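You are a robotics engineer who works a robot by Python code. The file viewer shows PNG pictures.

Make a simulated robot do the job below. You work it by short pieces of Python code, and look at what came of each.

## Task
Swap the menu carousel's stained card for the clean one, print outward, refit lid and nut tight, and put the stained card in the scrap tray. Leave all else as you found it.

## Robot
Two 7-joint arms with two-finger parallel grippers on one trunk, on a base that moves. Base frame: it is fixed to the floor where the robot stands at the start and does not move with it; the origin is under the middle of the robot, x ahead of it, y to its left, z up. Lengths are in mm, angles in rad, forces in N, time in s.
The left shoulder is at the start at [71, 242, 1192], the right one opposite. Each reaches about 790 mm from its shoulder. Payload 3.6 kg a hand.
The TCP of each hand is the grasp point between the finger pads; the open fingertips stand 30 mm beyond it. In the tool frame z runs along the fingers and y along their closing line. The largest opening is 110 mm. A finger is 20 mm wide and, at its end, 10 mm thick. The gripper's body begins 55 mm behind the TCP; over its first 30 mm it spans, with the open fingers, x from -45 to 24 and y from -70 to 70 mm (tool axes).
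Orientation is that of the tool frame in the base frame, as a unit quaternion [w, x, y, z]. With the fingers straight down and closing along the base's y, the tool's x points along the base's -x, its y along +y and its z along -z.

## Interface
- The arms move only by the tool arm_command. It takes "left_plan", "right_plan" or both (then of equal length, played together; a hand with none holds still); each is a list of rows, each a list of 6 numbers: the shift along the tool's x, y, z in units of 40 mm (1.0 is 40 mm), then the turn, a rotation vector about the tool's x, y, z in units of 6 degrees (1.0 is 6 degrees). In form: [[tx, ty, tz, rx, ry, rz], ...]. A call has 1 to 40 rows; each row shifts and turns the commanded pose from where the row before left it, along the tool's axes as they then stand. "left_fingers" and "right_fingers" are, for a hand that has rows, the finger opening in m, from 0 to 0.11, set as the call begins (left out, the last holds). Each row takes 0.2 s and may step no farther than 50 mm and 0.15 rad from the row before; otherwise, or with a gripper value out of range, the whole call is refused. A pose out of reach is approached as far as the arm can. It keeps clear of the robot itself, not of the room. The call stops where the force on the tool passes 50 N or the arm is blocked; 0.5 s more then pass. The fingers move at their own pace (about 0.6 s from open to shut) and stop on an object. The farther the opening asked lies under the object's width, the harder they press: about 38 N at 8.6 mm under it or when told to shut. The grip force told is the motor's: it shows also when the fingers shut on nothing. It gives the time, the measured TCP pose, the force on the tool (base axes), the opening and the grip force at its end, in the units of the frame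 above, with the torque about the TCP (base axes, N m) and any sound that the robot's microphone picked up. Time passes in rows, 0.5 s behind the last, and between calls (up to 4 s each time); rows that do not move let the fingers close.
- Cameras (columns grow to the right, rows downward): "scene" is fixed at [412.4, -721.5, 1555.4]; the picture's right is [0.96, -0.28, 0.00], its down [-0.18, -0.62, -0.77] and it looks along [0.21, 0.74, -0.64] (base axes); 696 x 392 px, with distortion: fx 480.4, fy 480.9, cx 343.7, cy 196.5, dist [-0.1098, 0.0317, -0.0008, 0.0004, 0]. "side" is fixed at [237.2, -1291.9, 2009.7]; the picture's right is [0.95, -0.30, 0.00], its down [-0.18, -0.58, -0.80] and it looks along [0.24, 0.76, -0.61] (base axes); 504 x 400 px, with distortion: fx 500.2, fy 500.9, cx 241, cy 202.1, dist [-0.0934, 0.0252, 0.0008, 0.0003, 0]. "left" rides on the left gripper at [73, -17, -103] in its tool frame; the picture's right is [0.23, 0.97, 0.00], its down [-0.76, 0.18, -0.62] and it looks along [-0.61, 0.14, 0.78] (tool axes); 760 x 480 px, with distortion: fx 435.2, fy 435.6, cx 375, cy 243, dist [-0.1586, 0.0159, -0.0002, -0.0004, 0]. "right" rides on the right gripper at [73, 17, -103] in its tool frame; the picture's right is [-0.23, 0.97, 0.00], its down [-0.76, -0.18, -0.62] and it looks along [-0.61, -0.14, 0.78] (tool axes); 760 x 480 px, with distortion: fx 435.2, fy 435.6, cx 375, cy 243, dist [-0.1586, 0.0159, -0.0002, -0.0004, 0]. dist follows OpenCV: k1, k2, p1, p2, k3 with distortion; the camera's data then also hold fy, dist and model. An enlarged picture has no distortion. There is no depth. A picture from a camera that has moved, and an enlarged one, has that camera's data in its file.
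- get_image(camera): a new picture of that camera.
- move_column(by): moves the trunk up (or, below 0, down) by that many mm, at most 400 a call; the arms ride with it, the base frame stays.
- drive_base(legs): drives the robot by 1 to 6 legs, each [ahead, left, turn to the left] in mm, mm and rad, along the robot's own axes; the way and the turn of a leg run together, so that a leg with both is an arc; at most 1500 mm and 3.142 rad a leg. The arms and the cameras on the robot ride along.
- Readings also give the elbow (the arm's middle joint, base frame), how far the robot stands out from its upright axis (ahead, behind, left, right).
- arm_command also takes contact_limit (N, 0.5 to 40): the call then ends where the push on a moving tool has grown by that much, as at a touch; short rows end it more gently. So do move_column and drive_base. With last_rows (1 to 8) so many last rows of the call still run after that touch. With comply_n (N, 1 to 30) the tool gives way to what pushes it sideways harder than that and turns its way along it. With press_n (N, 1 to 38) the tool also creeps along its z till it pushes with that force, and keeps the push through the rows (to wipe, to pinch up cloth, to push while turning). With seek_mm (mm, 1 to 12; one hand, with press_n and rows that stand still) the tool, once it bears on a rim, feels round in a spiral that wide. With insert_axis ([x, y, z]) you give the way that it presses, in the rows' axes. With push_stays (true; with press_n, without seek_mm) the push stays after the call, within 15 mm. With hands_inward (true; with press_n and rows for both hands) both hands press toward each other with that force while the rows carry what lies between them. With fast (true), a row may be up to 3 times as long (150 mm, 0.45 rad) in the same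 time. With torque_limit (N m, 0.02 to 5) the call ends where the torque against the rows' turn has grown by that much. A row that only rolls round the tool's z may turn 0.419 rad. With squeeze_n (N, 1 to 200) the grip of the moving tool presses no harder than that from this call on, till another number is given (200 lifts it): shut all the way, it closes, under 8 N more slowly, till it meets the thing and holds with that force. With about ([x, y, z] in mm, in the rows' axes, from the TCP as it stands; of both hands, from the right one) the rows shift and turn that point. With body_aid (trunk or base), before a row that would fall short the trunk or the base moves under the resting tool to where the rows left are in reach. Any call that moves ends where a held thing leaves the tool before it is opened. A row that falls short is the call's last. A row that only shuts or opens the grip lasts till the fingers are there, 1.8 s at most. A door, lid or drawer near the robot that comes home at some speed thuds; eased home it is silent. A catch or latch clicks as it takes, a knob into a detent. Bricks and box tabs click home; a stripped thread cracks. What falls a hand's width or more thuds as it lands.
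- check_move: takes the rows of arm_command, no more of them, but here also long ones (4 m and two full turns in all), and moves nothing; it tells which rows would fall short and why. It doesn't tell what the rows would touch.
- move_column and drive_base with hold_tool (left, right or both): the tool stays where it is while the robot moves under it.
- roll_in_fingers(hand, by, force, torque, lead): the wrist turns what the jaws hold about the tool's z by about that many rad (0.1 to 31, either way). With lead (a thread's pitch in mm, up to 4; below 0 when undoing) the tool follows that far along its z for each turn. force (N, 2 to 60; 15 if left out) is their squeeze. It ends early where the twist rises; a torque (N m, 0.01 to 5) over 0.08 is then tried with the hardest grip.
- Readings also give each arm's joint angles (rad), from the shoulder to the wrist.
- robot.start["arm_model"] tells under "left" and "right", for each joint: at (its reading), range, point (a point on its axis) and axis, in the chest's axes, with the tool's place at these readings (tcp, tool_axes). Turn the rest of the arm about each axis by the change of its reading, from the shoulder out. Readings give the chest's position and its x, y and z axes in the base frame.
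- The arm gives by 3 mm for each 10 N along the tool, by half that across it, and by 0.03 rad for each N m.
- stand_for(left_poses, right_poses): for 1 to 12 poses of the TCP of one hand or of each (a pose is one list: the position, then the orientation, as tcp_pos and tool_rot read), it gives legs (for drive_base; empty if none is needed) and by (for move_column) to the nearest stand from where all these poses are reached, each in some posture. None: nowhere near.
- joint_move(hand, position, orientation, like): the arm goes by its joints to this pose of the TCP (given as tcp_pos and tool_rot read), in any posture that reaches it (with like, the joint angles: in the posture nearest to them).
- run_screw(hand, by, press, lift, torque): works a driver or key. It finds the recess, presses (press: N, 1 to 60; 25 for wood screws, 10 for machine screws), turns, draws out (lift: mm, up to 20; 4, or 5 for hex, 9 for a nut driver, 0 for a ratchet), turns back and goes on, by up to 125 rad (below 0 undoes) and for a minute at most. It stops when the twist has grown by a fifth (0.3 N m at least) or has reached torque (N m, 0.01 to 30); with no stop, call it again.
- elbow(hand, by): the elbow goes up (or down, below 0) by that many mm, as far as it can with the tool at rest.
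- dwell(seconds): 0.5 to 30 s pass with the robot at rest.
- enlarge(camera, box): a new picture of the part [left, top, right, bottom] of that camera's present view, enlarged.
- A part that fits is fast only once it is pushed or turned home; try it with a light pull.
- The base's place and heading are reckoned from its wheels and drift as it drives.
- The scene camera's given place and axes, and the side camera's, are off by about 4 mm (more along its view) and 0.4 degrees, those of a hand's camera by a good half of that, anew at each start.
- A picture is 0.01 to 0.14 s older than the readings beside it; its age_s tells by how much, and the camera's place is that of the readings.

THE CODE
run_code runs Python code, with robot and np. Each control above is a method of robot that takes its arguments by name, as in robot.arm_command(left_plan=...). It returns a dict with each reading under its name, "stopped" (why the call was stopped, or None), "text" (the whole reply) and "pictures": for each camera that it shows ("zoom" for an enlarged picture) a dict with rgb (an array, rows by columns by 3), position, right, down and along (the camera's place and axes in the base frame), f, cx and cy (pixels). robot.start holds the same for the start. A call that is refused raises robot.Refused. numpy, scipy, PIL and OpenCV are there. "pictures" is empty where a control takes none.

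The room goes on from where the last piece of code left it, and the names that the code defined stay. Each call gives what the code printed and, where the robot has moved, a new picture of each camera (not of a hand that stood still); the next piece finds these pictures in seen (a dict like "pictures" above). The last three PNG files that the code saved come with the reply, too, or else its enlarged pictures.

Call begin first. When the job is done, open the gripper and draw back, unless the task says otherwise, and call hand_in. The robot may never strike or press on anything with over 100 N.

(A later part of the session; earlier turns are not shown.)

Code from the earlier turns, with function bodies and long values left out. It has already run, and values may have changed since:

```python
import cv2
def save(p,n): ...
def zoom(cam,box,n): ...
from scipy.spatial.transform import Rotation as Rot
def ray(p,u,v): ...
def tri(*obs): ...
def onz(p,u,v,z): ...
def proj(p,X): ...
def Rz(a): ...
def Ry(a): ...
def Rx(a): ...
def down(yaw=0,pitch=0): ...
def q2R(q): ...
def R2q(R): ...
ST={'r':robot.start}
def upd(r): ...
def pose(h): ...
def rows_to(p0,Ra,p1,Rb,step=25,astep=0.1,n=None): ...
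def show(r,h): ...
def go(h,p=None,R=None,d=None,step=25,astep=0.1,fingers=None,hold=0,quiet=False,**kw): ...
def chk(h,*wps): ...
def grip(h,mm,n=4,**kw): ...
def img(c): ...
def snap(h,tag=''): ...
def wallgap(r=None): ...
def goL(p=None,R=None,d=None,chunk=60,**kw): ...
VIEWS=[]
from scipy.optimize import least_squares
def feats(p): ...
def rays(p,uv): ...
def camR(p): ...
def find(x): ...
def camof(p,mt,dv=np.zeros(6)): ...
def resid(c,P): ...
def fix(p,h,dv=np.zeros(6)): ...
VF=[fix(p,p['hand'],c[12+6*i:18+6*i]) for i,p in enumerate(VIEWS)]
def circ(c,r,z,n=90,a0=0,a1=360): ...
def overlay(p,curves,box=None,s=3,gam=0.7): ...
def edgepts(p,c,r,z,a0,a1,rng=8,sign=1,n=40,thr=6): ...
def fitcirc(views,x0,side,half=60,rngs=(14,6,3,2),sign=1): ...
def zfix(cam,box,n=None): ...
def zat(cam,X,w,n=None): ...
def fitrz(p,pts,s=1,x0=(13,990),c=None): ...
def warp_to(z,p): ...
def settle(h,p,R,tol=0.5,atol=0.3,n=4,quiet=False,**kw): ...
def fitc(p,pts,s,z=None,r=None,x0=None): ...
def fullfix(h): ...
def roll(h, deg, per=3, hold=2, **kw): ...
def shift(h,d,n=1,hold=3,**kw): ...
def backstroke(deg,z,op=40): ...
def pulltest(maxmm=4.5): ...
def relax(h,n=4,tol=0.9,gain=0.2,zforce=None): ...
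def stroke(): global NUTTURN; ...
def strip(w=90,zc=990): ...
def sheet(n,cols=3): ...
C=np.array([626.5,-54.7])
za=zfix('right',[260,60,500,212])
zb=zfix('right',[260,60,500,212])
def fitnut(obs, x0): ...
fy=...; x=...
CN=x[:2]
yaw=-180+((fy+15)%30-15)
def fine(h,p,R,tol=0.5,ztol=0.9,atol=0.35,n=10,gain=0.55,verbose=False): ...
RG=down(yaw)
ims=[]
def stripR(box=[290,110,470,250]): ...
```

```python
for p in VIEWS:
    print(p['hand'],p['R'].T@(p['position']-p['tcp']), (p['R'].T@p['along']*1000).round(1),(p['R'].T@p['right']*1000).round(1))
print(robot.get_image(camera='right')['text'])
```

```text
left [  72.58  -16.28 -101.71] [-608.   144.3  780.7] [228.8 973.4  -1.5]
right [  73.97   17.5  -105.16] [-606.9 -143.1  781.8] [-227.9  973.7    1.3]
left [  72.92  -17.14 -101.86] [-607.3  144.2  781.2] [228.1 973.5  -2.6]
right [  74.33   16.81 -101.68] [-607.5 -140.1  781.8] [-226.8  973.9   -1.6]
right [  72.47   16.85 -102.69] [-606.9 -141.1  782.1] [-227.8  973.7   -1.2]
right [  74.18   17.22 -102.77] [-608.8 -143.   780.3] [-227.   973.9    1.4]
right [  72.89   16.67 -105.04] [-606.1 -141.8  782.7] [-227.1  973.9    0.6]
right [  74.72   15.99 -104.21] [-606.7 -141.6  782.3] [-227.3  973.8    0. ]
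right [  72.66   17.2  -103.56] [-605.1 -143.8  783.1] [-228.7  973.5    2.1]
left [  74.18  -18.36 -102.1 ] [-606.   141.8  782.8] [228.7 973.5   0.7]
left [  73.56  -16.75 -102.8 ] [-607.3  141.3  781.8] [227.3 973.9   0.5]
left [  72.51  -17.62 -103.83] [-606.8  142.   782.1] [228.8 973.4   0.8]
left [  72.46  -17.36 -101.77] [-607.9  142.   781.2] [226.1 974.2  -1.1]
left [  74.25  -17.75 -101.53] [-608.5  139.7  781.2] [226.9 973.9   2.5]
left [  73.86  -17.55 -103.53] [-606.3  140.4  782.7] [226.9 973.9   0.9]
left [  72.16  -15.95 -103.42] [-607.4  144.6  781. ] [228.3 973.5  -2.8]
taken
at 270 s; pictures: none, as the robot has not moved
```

```python
def mountR(h):
    s=1 if h=='left' else -1
    a=np.array([-607.2,142.1*s,781.8]);a/=np.linalg.norm(a);r=np.array([227.6*s,973.8,0]);r-=a*(a@r);r/=np.linalg.norm(r)
    return np.stack([r,np.cross(a,r),a],1),np.array([73.3,-17.1*s,-103.0])
def rpose(h):
    r=ST['r']; return np.array(r[h+'_tcp_pos'],float),q2R(r[h+'_tool_rot'])
_pc={}
def pose(h):
    key=(h,ST['r']['time_s'])
    if key not in _pc:
        c=img(h);Rm,tm=mountR(h);Rc=camR(c);U,_,Vt=np.linalg.svd(Rc);R=U@Vt@Rm.T;p=c['position']-R@tm
        p2,R2=rpose(h)
        _pc[key]=(0.75*p+0.25*p2, R@Rot.from_rotvec(0.3*Rot.from_matrix(R.T@R2).as_rotvec()).as_matrix())
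    p,R=_pc[key];return p.copy(),R.copy()
print(pose('right')[0],rpose('right')[0])
print('table corner R',onz(VF[1],157,79,763.5))
def uv(u,v):a=np.radians(11);return np.array([u*np.cos(a)-v*np.sin(a),u*np.sin(a)+v*np.cos(a)])
NUTXY=uv(545,-455);LIDXY=uv(585,-345);print(NUTXY,LIDXY)
go('right',d=[0,0,35],step=8)
go('right',[615,-200,1060],down(-80),step=15)
go('right',[*NUTXY,1000],down(11.3),step=15)
r=go('right',[*NUTXY,815],down(11.3),step=15,hold=2)
```

```text
[ 627.16  -54.36 1026.67] [ 627.8  -53.5 1027.1]
table corner R [ 556.02 -462.29  763.5 ]
[ 621.8  -342.65] [ 640.08 -227.04]
right t 271.9 p [ 626.8  -53.9 1063.5] z [0.002, -0.002, -1.0] yaw -168.6 F [0.4, 0.0, 0.2] M [-0.01, 0.01, -0.01] open 26.6 grip 17.6 
right t 275.5 p [ 615.2 -199.8 1057.7] z [-0.003, -0.003, -1.0] yaw -80.0 F [0.9, 0.4, -0.9] M [-0.03, 0.0, -0.01] open 26.6 grip 18.4 
right t 279.1 p [ 623.7 -343.1  999.2] z [0.002, 0.002, -1.0] yaw 11.1 F [0.5, 0.0, -0.2] M [0.02, -0.01, -0.01] open 26.6 grip 18.1 
right t 282.3 p [ 623.6 -344.3  814.3] z [0.0, 0.0, -1.0] yaw 11.5 F [-0.2, 0.0, -0.7] M [0.04, 0.01, 0.03] open 26.6 grip 19.2
at 282 s; pictures: scene, right, side
```

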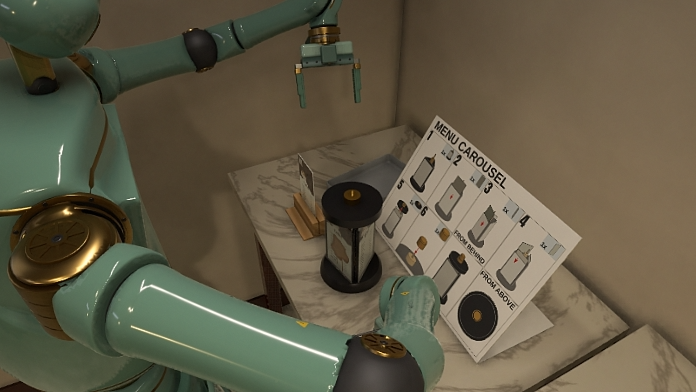

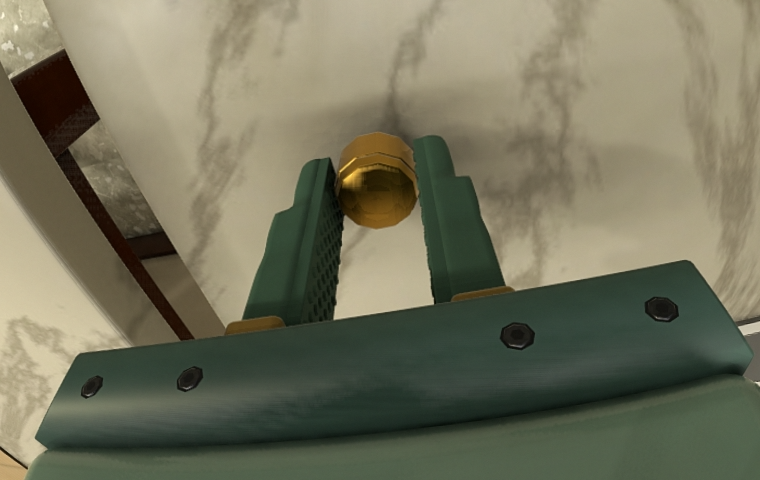

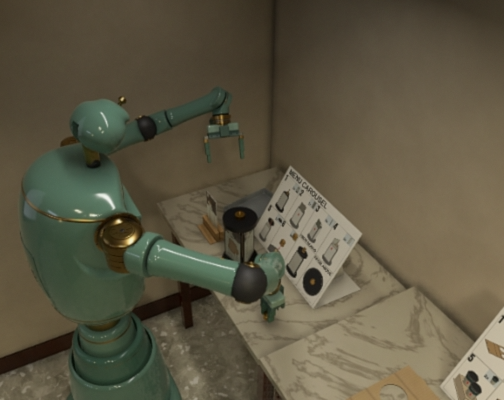

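```python
NUTREF=zfix('right',[290,110,470,250])
go('right',d=[0,0,-14],step=4)
r=shift('right',[0,0,-14],n=14,hold=0,contact_limit=3)
print(pose('right')[0]); NUTDOWN=pose('right')
shift('right',[0,0,0.5],hold=1)
grip('right',32,3);grip('right',45,2)
go('right',d=[0,0,30],step=8,hold=1)
zfix('right',[260,40,500,212],'a.png')
```

```text
right t 283.4 p [ 623.6 -344.3  799.8] z [0.0, 0.0, -1.0] yaw 11.6 F [-0.4, 0.2, -1.3] M [0.01, -0.02, 0.05] open 26.6 grip 18.5 
right t 286.1 p [ 622.3 -343.1  792.6] z [0.0, 0.0, -1.0] yaw 11.6 F [0.0, -0.1, -0.8] M [-0.02, 0.01, -0.06] open 26.6 grip 18.7 STOP:stopped in row 11 (right hand): the force on the tool changed by as much as was asked; the commanded pose now lies on the row's line, as far along as the tool got
     meanF None
[ 622.18 -343.1   792.62]
right t 286.8 p [ 623.3 -343.3  792.6] z [0.0, 0.0, -1.0] yaw 11.5 F [0.7, -0.6, -1.1] M [0.0, -0.01, 0.01] open 26.6 grip 18.3 
     meanF None
right t 288.0 p [ 623.7 -342.8  792.5] z [0.0, 0.0, -1.0] yaw 11.5 F [0.0, 0.6, 0.5] M [0.0, 0.01, -0.01] open 31.8 grip 0.0 
right t 288.8 p [ 623.  -343.4  793. ] z [0.0, 0.0, -1.0] yaw 11.6 F [0.4, 0.0, -0.3] M [-0.01, 0.01, 0.03] open 45.1 grip 0.0 
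right t 290.0 p [ 622.  -343.9  823.8] z [0.0, 0.0, -1.0] yaw 11.6 F [0.5, -0.1, 0.1] M [-0.02, -0.02, 0.0] open 45.1 grip 0.1
at 290 s; pictures: scene, right, side, a.png
```

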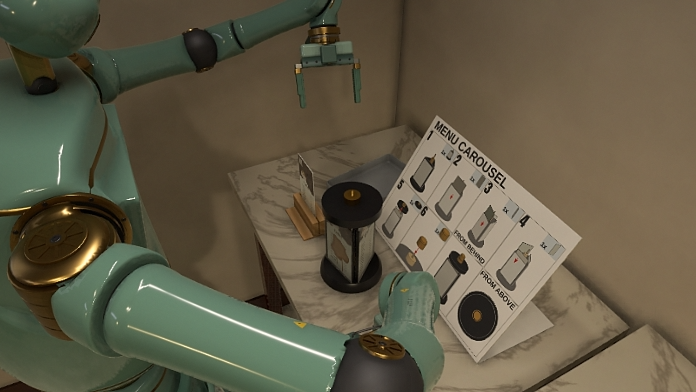

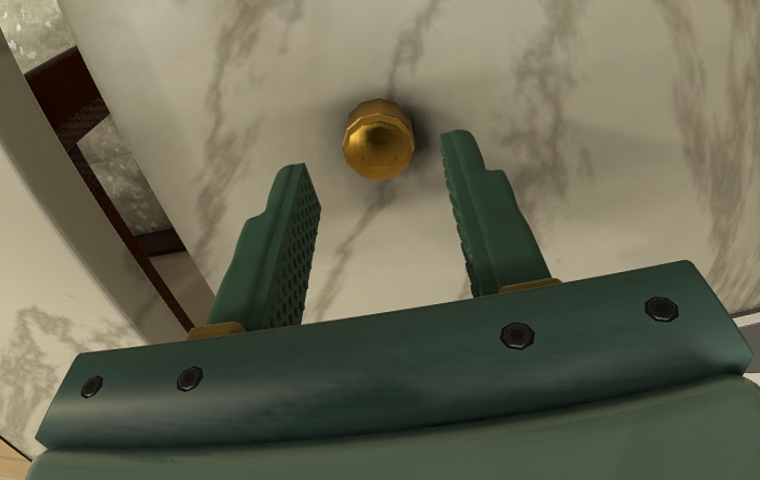

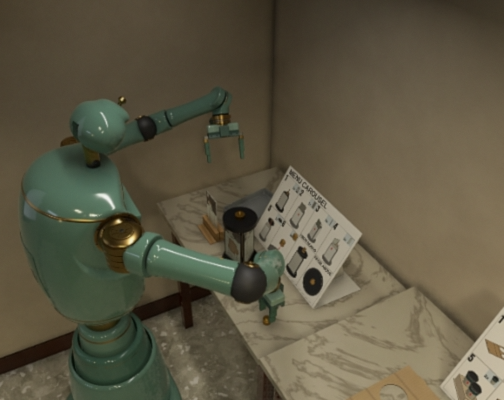

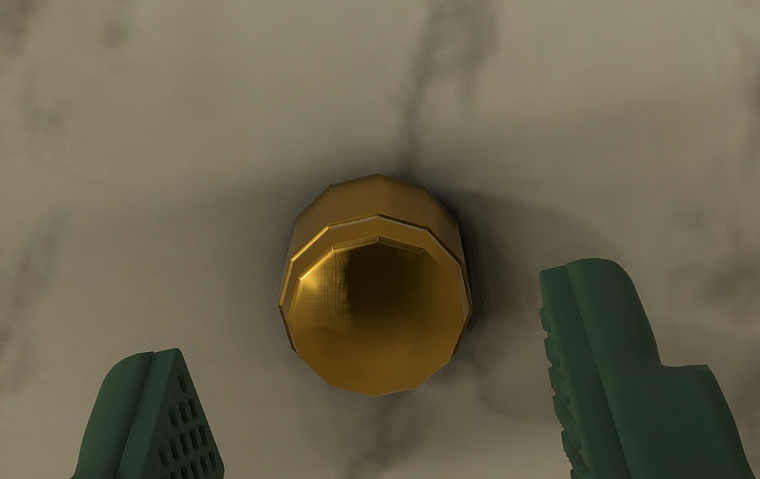

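```python
go('right',[*NUTXY,1060],down(11.3),step=25)
go('right',[600,-150,1070],down(0),step=25,fingers=55)
go('right',[*C,1035],down(-79),step=20,hold=2)
m1=fullfix('right');za=zfix('right',[260,30,500,182])
go('right',[*C,1035],down(0),astep=0.14,hold=2)
m2=fullfix('right');zb=zfix('right',[260,30,500,182])
m3=fullfix('left')
for q,n in ((za,'a.png'),(zb,'b.png')):
    save(overlay(q,[circ(C,16,977.7,40),circ(C,3,977.7,20),circ(C,2,992,20)],s=1.3),n)
zl=zat('left',[*C,975],110);save(overlay(zl,[circ(C,16,977.7,40),circ(C,3,977.7,20),circ(C,2,992,20)],s=1.3),'c.png')
```

```text
right t 292.6 p [ 621.  -342.1 1058.6] z [0.0, 0.0, -1.0] yaw 11.6 F [0.0, -0.1, -1.1] M [0.0, -0.02, 0.04] open 45.1 grip 0.0 
right t 294.8 p [ 600.6 -147.7 1069.9] z [0.004, -0.006, -1.0] yaw -0.2 F [0.7, 1.2, 0.5] M [0.0, 0.01, 0.02] open 54.7 grip 0.1 
right t 298.3 p [ 626.4  -55.4 1034.4] z [0.002, -0.001, -1.0] yaw -79.0 F [-0.1, 0.2, 0.6] M [0.01, -0.02, 0.02] open 54.7 grip 0.1 
right t 300.9 p [ 625.3  -55.7 1035. ] z [0.004, 0.002, -1.0] yaw 0.1 F [-0.5, -0.2, -0.2] M [-0.01, 0.01, 0.03] open 54.7 grip 0.0
at 301 s; pictures: scene, right, side, a.png, b.png, c.png
```

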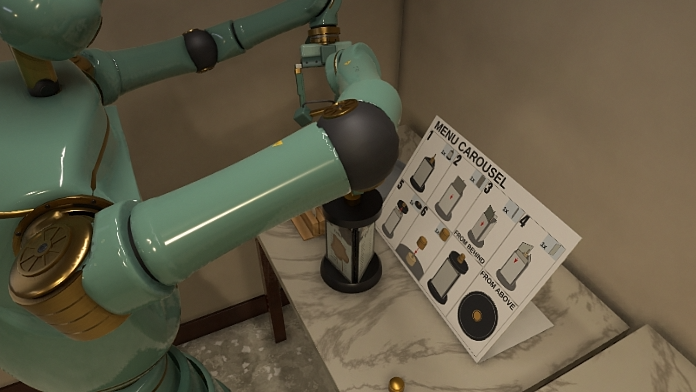

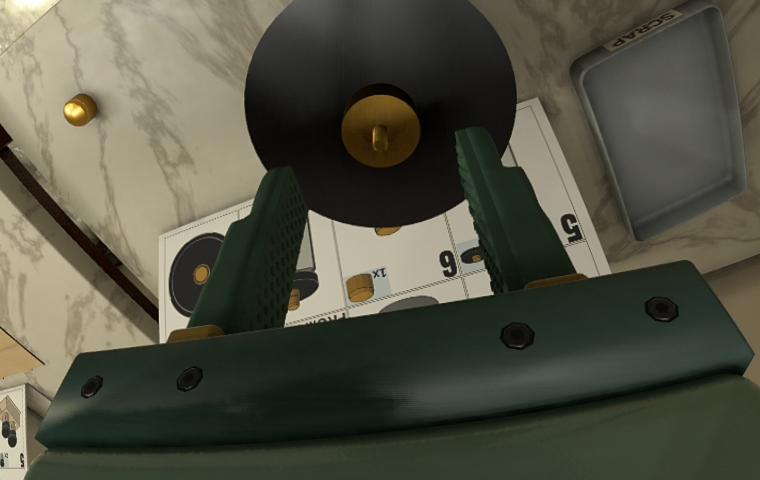

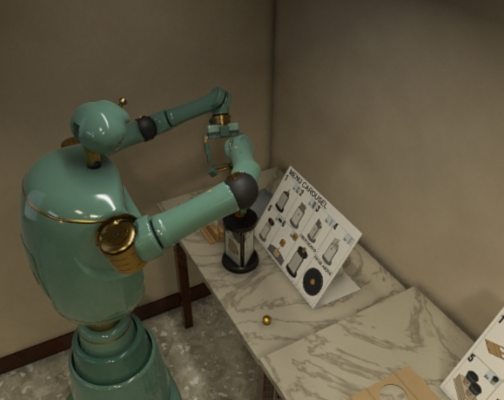

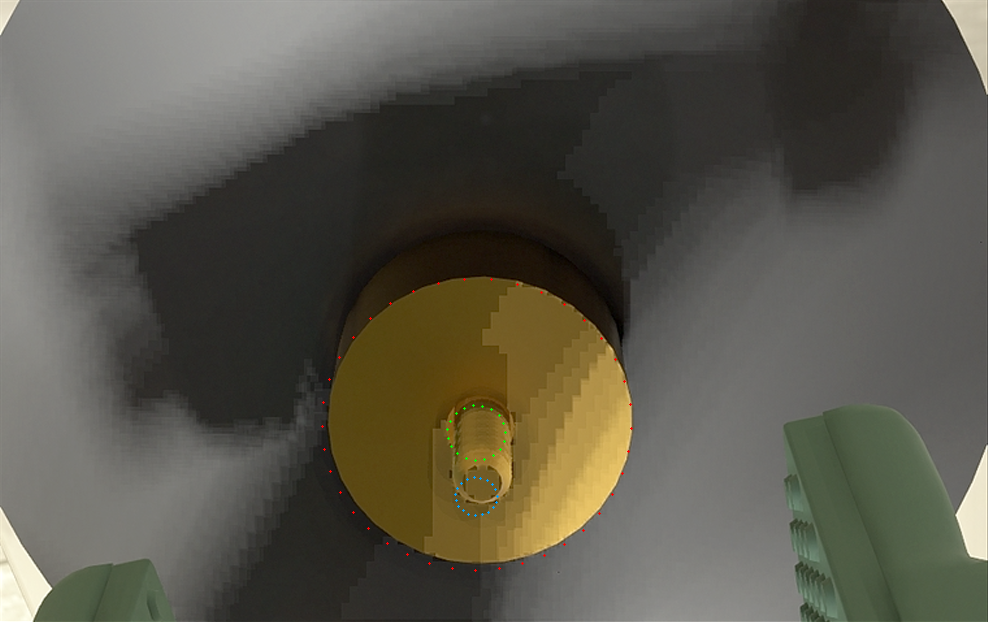

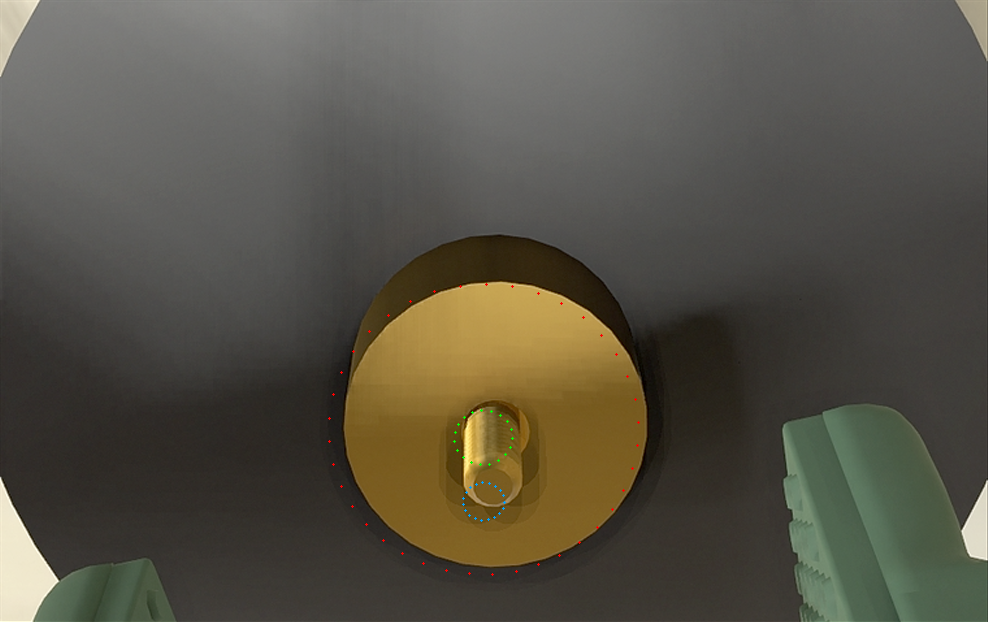

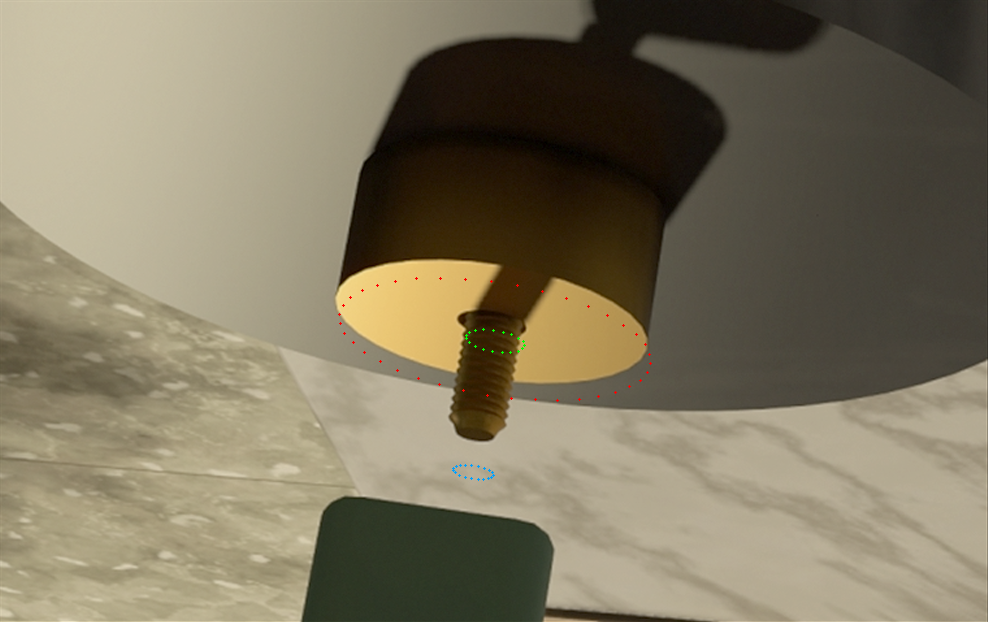

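```python
print(tri((za,483/1.3,483/1.3),(zb,492/1.3,486/1.3),(zl,477/1.3,434/1.3)), tri((za,480/1.3,420/1.3),(zb,496/1.3,424/1.3),(zl,492/1.3,321/1.3)))
C=np.array([626.7,-53.8])
go('right',[*C,1005],down(0),step=8,hold=1)
go('right',[*C,993],down(0),step=4,hold=2,contact_limit=4);print(pose('right')[0])
grip('right',37,2)
grip('right',0,7,squeeze_n=22);LIDON=pose('right');print(LIDON[0])
LIDREF=zfix('right',[290,110,470,250],'b.png')
ims=[];strip(220,965)
for k in range(5):
    r=shift('right',[0,0,1.5 if k<2 else 3],n=2);strip(220,965)
    if r['stopped'] or r['right_mean force'][2]<-4 or r['right_opening']<30.5:break
sheet('a.png')
```

```text
(array([626.78, -54.34, 988.44]), array([0.76, 0.49, 0.54])) (array([626.31, -53.53, 976.14]), array([0.71, 0.44, 0.36]))
right t 302.0 p [ 628.   -54.3 1006.1] z [0.004, 0.002, -1.0] yaw 0.0 F [-0.2, -0.2, 0.4] M [-0.02, 0.0, 0.03] open 54.7 grip 0.0 
right t 303.4 p [625.9 -54.7 990.8] z [0.004, 0.002, -1.0] yaw 0.0 F [-0.6, 0.0, -0.1] M [0.0, 0.03, 0.01] open 54.7 grip 0.1 
[625.21 -54.71 991.37]
right t 305.1 p [626.4 -55.  990.9] z [0.002, 0.002, -1.0] yaw 0.0 F [-0.1, 1.1, -0.2] M [0.05, -0.01, 0.0] open 36.8 grip 0.1 
right t 307.1 p [626.1 -52.7 990.4] z [-0.002, 0.0, -1.0] yaw -0.1 F [1.0, -1.6, -0.2] M [-0.03, -0.03, 0.01] open 30.7 grip 19.0 
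[626.6  -53.82 990.79]
right t 308.2 p [627.7 -52.4 991.8] z [-0.002, 0.0, -1.0] yaw -0.1 F [0.9, -0.1, -0.7] M [0.0, 0.01, 0.0] open 30.7 grip 18.4 
     meanF [0.05, 0.01, -0.08]
right t 309.3 p [627.9 -53.8 992.7] z [-0.002, 0.0, -1.0] yaw -0.1 F [-0.7, 0.3, -2.5] M [0.01, 0.0, 0.02] open 30.7 grip 19.2 
     meanF [0.02, 0.23, -1.54]
right t 310.4 p [628.  -53.8 997. ] z [-0.002, 0.0, -1.0] yaw -0.1 F [0.6, -0.3, -1.2] M [0.03, -0.01, -0.01] open 30.7 grip 18.9 
     meanF [-0.1, 0.05, -1.06]
right t 311.5 p [627.8 -54.2 999.2] z [-0.002, 0.0, -1.0] yaw -0.1 F [0.6, -0.7, -0.8] M [-0.03, -0.03, -0.01] open 30.7 grip 19.1 
     meanF [0.07, -0.53, -1.46]
right t 312.6 p [ 627.9  -53.7 1003.1] z [-0.002, 0.0, -1.0] yaw -0.1 F [-0.3, 0.0, -2.1] M [-0.04, 0.03, 0.0] open 30.7 grip 18.7 
     meanF [0.26, -0.06, -1.29]
at 313 s; pictures: scene, right, side, b.png, a.png
```

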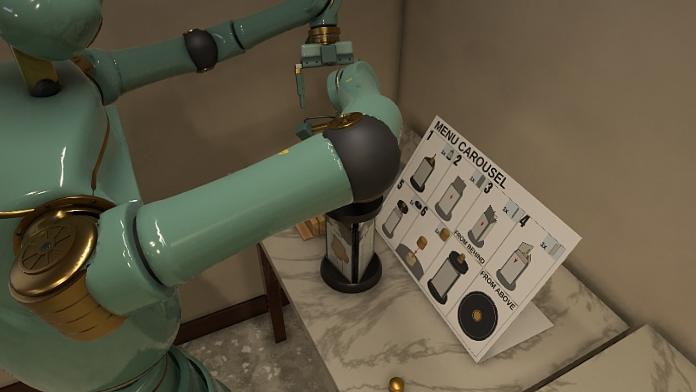

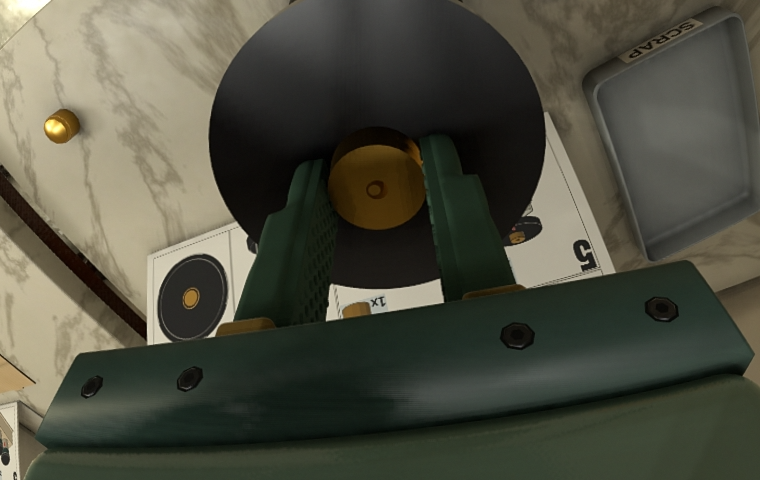

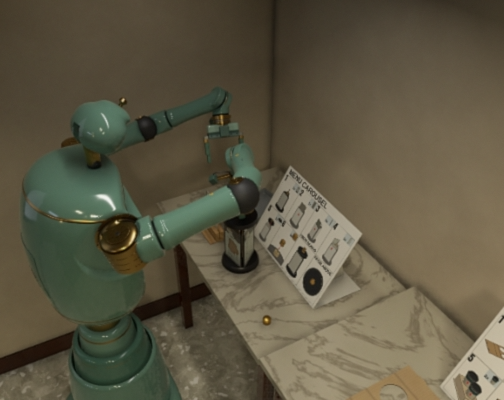

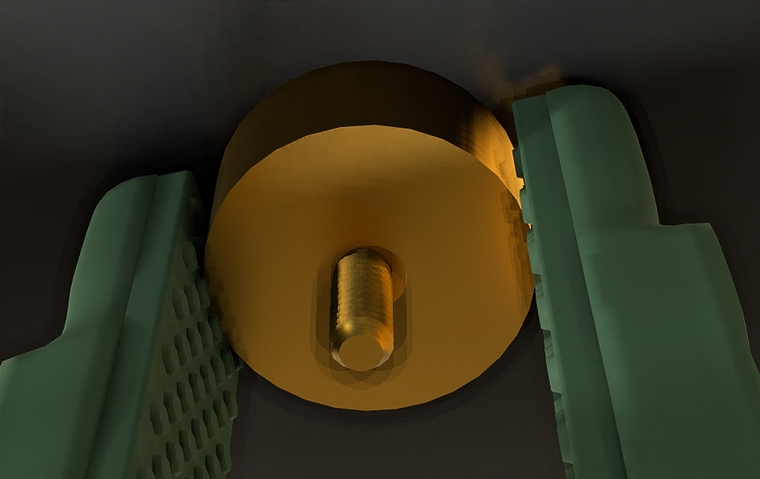

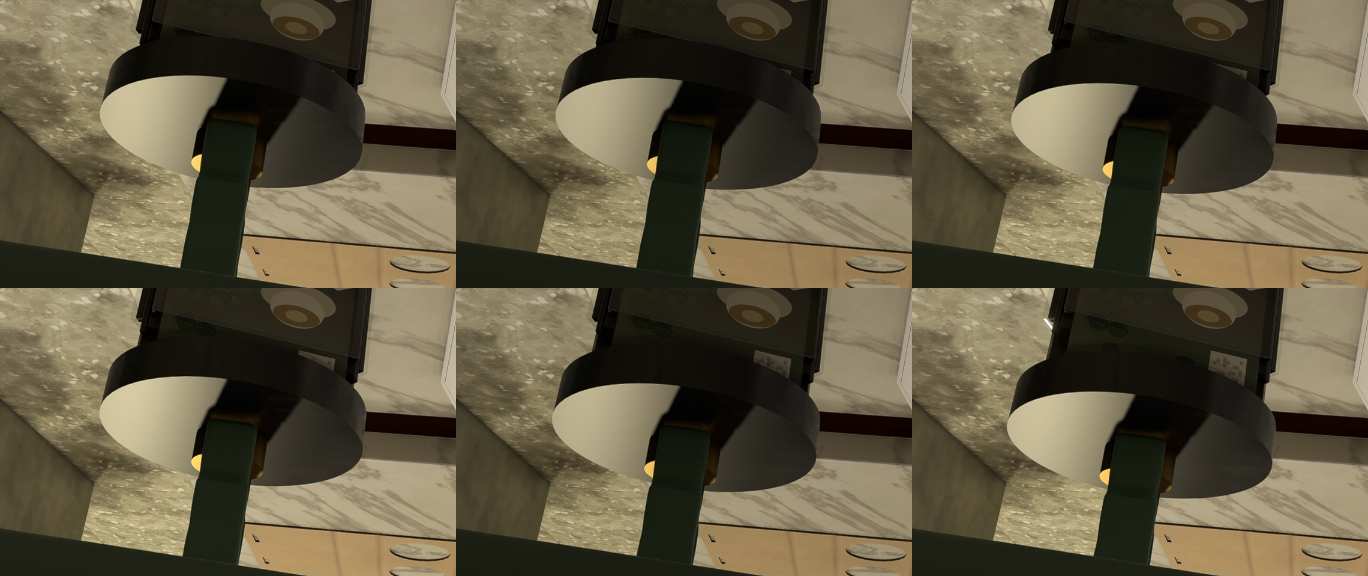

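```python
ims=[]
for k in range(4):
    r=shift('right',[0,0,6 if k<2 else 15],n=3)
    if r['stopped'] or r['right_mean force'][2]<-3.5 or r['right_opening']<29.5:break
    strip(240,965)
sheet('a.png',2)
zat('left',[*C,950],200,'b.png')
zfix('right',[290,110,470,250],'c.png')
```

```text
right t 313.9 p [ 628.3  -53.2 1007.8] z [-0.002, 0.0, -1.0] yaw -0.1 F [-0.3, -1.7, -0.8] M [-0.05, -0.02, 0.01] open 30.7 grip 18.9 
     meanF [0.2, -1.59, -1.45]
right t 315.2 p [ 627.2  -54.2 1014.3] z [-0.002, 0.0, -1.0] yaw -0.1 F [0.6, -0.1, -1.9] M [0.03, -0.01, -0.04] open 30.7 grip 18.6 
     meanF [0.08, -0.31, -1.32]
right t 316.5 p [ 628.   -54.3 1029.5] z [-0.002, 0.0, -1.0] yaw -0.1 F [0.6, -0.6, -1.4] M [-0.04, 0.01, 0.02] open 30.7 grip 19.5 
     meanF [-0.13, 0.12, -1.25]
right t 317.8 p [ 627.5  -54.7 1044.6] z [-0.002, 0.0, -1.0] yaw -0.1 F [-0.6, 0.0, -1.2] M [0.02, -0.01, 0.02] open 30.7 grip 19.4 
     meanF [-0.27, 0.22, -1.67]
at 318 s; pictures: scene, right, side, a.png, b.png, c.png
```

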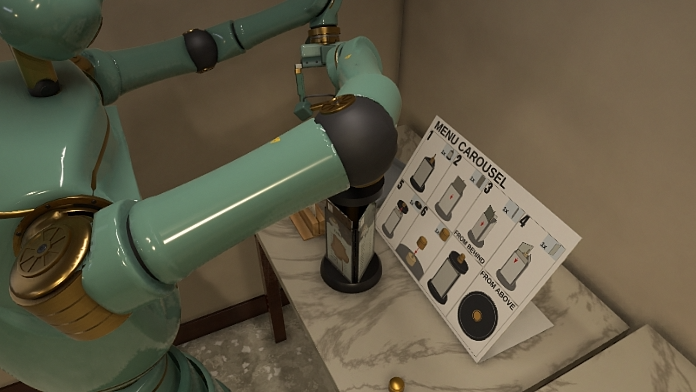

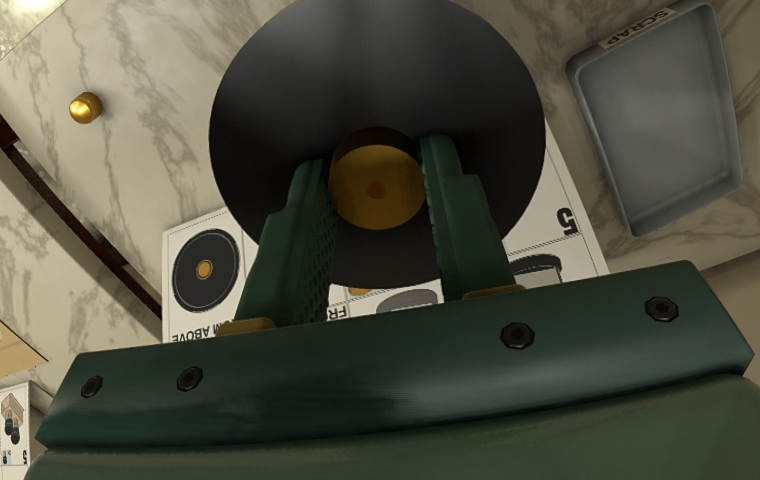

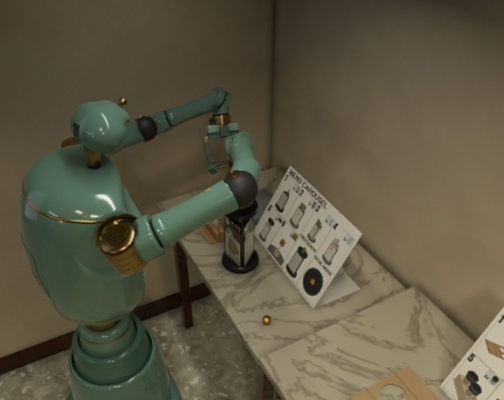

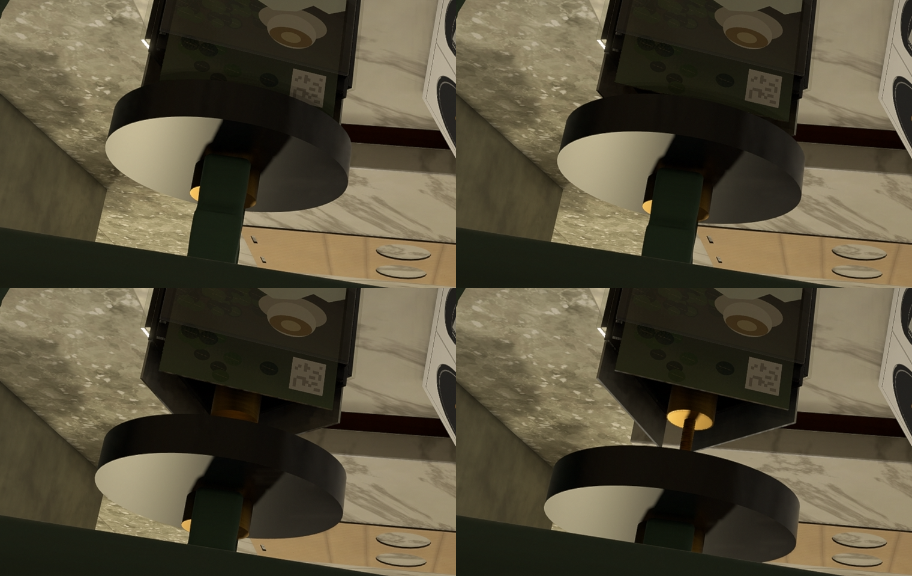

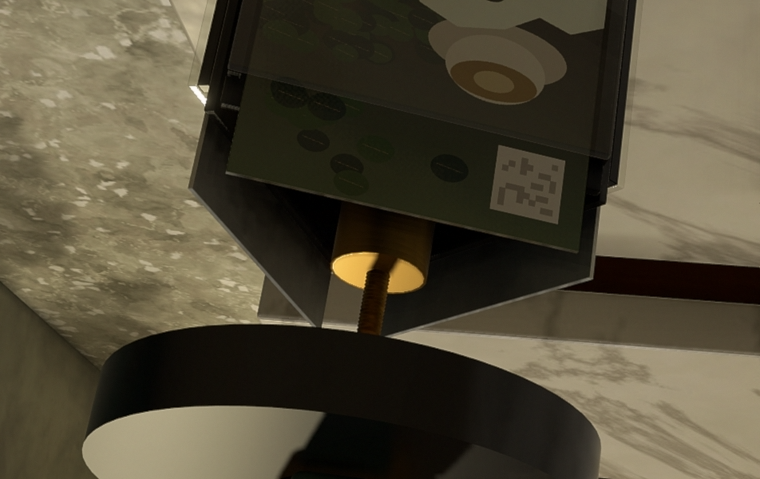

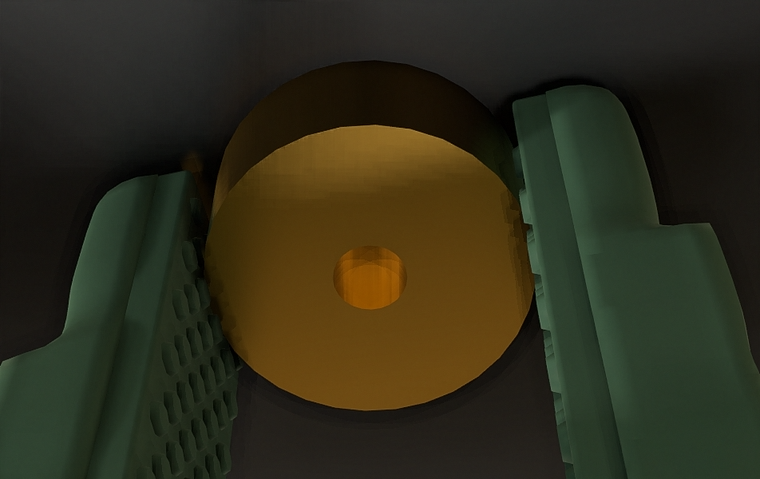

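```python
go('right',d=[0,0,18],step=8)
go('right',[*LIDXY,1062],down(0),step=15)
go('right',[*LIDXY,825],down(0),step=18,hold=1)
r=shift('right',[0,0,-28],n=19,hold=0,contact_limit=3)
LIDDOWN=pose('right');print(LIDDOWN[0])
```

```text
right t 318.9 p [ 625.9  -54.7 1063.1] z [-0.004, 0.0, -1.0] yaw -0.1 F [-0.3, 1.2, -1.6] M [0.0, -0.01, 0.0] open 30.7 grip 19.2 
right t 322.0 p [ 642.7 -227.4 1062.9] z [0.004, -0.002, -1.0] yaw -0.1 F [0.2, 0.0, -1.4] M [-0.01, 0.01, 0.01] open 30.7 grip 18.7 
right t 325.3 p [ 640.8 -227.8  825.4] z [0.002, -0.002, -1.0] yaw -0.1 F [-0.4, 0.9, -2.3] M [0.0, 0.01, 0.0] open 30.7 grip 22.1 
right t 328.3 p [ 638.9 -226.8  810.1] z [0.002, -0.0, -1.0] yaw -0.1 F [-0.6, 1.0, -2.4] M [0.0, 0.02, 0.0] open 30.7 grip 22.4 STOP:stopped in row 12 (right hand): the force on the tool changed by as much as was asked; the commanded pose now lies on the row's line, as far along as the tool got
     meanF None
[ 639.   -226.64  810.58]
at 328 s; pictures: scene, right, side
```

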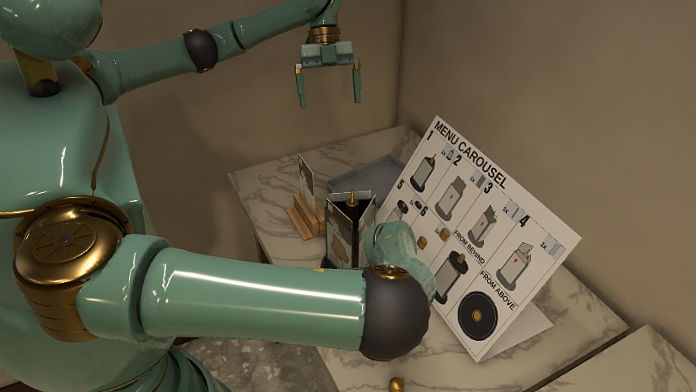

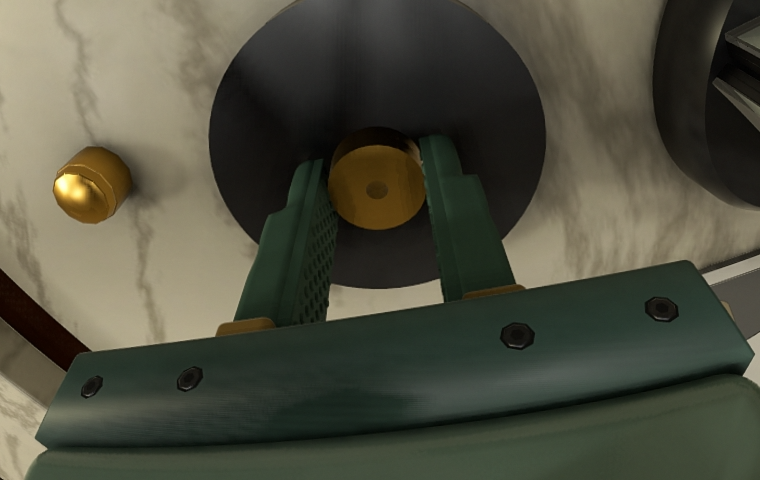

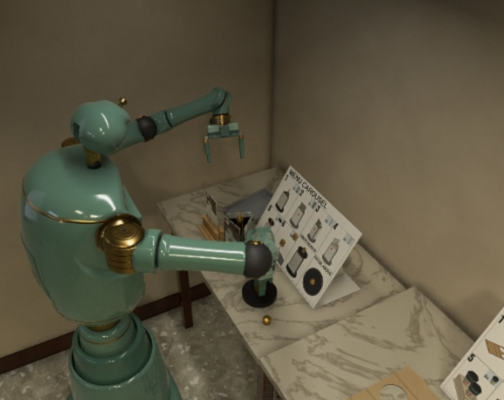

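```python
for k in range(4):
    r=shift('right',[0,0,-0.7])
    if r['right_mean force'][2]>-0.3:break
LIDDOWN=pose('right');print(LIDDOWN[0])
grip('right',37,3);grip('right',50,2)
go('right',d=[0,0,30],step=8,hold=1)
zfix('right',[200,0,560,230],'a.png')
go('right',[640,-235,1060],down(0),step=25,fingers=50)
go('right',[560,-110,1050],down(15),step=25,fingers=110,hold=2)
T1=zat('right',[*C,950],230,'b.png')
T2=zat('left',[*C,950],200,'c.png')
```

```text
right t 329.2 p [ 639.3 -226.6  810.1] z [0.002, -0.0, -1.0] yaw -0.1 F [-0.4, 0.0, -1.4] M [0.06, -0.04, -0.03] open 30.7 grip 22.3 
     meanF [0.21, -0.35, -1.24]
right t 330.1 p [ 638.6 -227.2  810. ] z [0.002, -0.0, -1.0] yaw -0.1 F [0.6, 1.1, 2.1] M [0.12, -0.14, -0.01] open 30.7 grip 22.3 
     meanF [0.38, -0.31, 0.93]
[ 638.66 -227.02  810.49]
right t 331.5 p [ 637.5 -227.6  811.9] z [0.002, -0.0, -1.0] yaw -0.1 F [0.1, -0.2, 0.6] M [0.0, 0.0, -0.01] open 37.1 grip 0.0 
right t 332.3 p [ 637.4 -227.3  811.7] z [0.0, 0.0, -1.0] yaw -0.1 F [-0.1, 0.5, 1.0] M [-0.02, 0.02, 0.04] open 50.1 grip 0.0 
right t 333.5 p [ 639.9 -227.1  838.1] z [0.002, -0.0, -1.0] yaw -0.1 F [-0.3, 0.5, -1.1] M [-0.03, 0.03, -0.02] open 50.1 grip 0.0 
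right t 335.7 p [ 639.9 -235.2 1059.6] z [0.002, -0.0, -1.0] yaw -0.1 F [0.3, -0.1, -0.1] M [-0.02, 0.02, 0.03] open 50.1 grip 0.1 
right t 337.6 p [ 557.1 -108.5 1049. ] z [-0.002, -0.0, -1.0] yaw 15.2 F [-0.3, 0.2, -0.4] M [0.0, -0.03, 0.0] open 110.0 grip 0.1
at 338 s; pictures: scene, right, side, a.png, b.png, c.png
```

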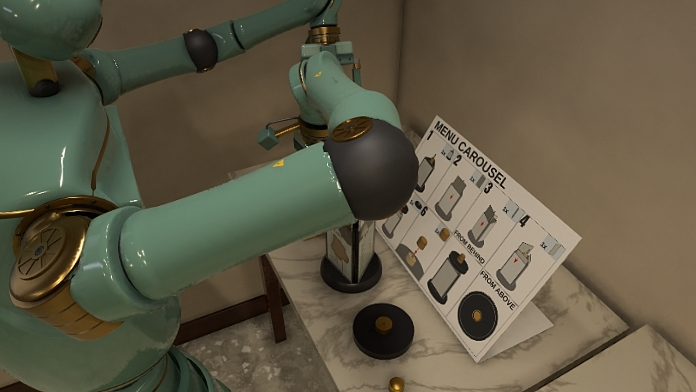

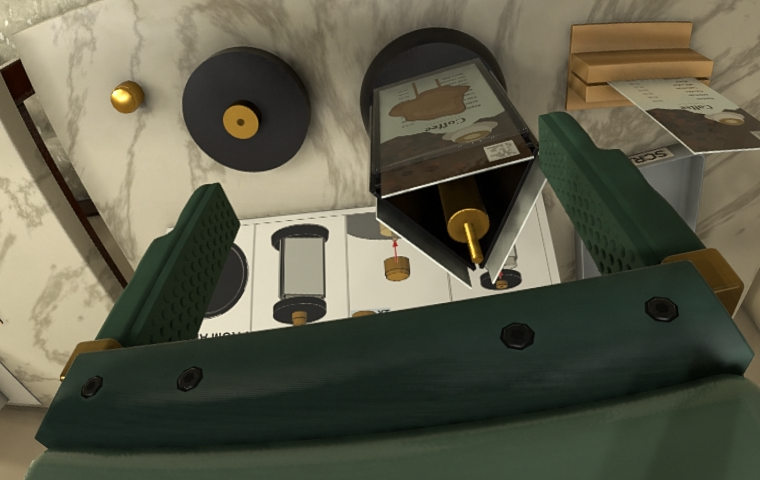

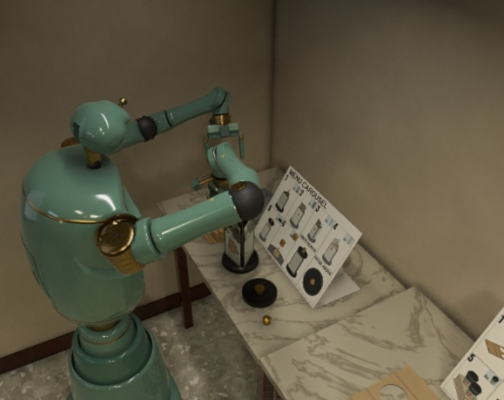

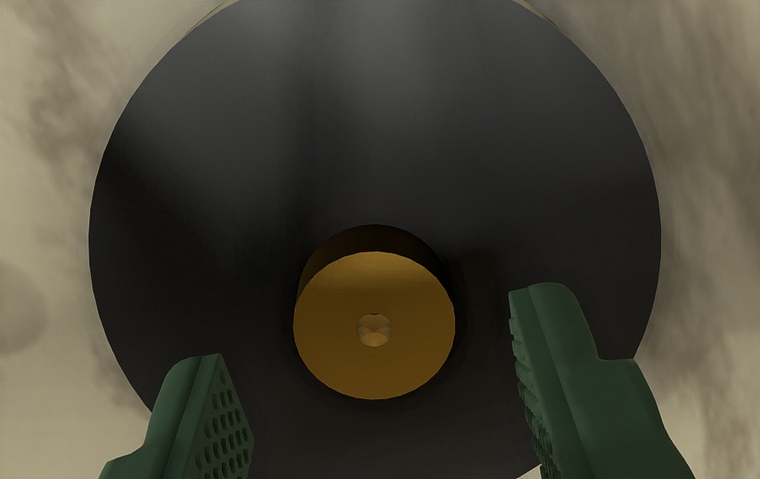

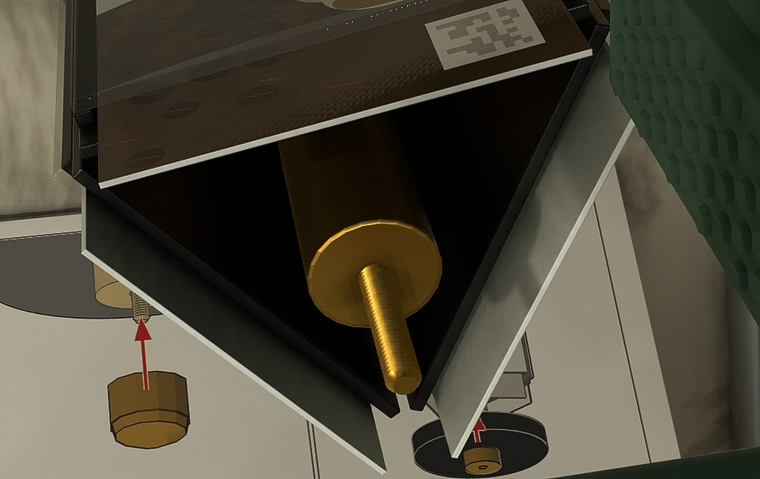

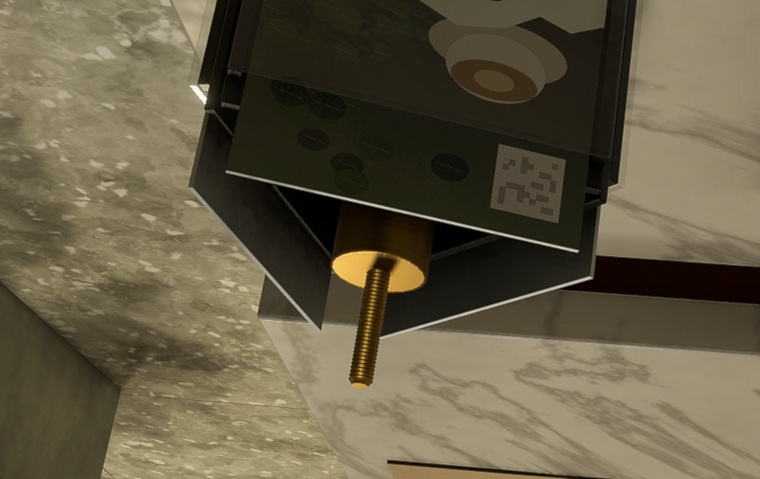

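```python
A,e=tri((T1,100,186),(T2,321,329));B,e2=tri((T1,591,53),(T2,189,188));print(A,e,B,e2,np.linalg.norm(A-B))
print('stud',tri((T1,403,385),(T2,360,386)),'shoulder',tri((T1,374,273),(T2,379,270)))
mid=(A+B)/2;t=(B-A)/np.linalg.norm(B-A);print(mid,np.degrees(np.arctan2(t[1],t[0])))
def campose(h,cam,yaw,pitch=0):
    R=down(yaw,pitch);Rm,tm=mountR(h);return np.array(cam,float)-R@tm,R
p,R=campose('right',[*(mid-t*125)[:2],1150],-240,-8);print(p)
go('right',[590,-120,1070],down(-100),astep=0.14,step=25)
go('right',p,R,astep=0.14,hold=2)
T3=zat('right',[*mid[:2],940],200,'a.png')
T3b=zat('right',[*A[:2],935],90,'b.png')
T3c=zat('right',[*B[:2],935],90,'c.png')
```

```text
[ 611.   -103.39  956.23] [0.63 0.63] [582.19 -26.39 956.9 ] [1.13 1.13] 82.21136986936637
stud (array([626.29, -54.4 , 988.47]), array([0.54, 0.54])) shoulder (array([626.3 , -53.93, 958.02]), array([0.65, 0.65]))
[596.6  -64.89 956.56] 110.50933439017433
[ 626.07 -122.97 1037.8 ]
right t 340.9 p [ 590.3 -122.1 1070.5] z [0.004, -0.005, -1.0] yaw -100.2 F [0.1, 0.0, 0.1] M [0.02, 0.0, 0.01] open 110.0 grip 0.0 
right t 345.2 p [ 628.  -123.1 1037.6] z [0.068, -0.122, -0.99] yaw 120.2 F [-0.5, -0.6, 0.7] M [0.02, -0.01, 0.0] open 110.0 grip 0.0
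at 345 s; pictures: scene, right, side, a.png, b.png, c.png
```

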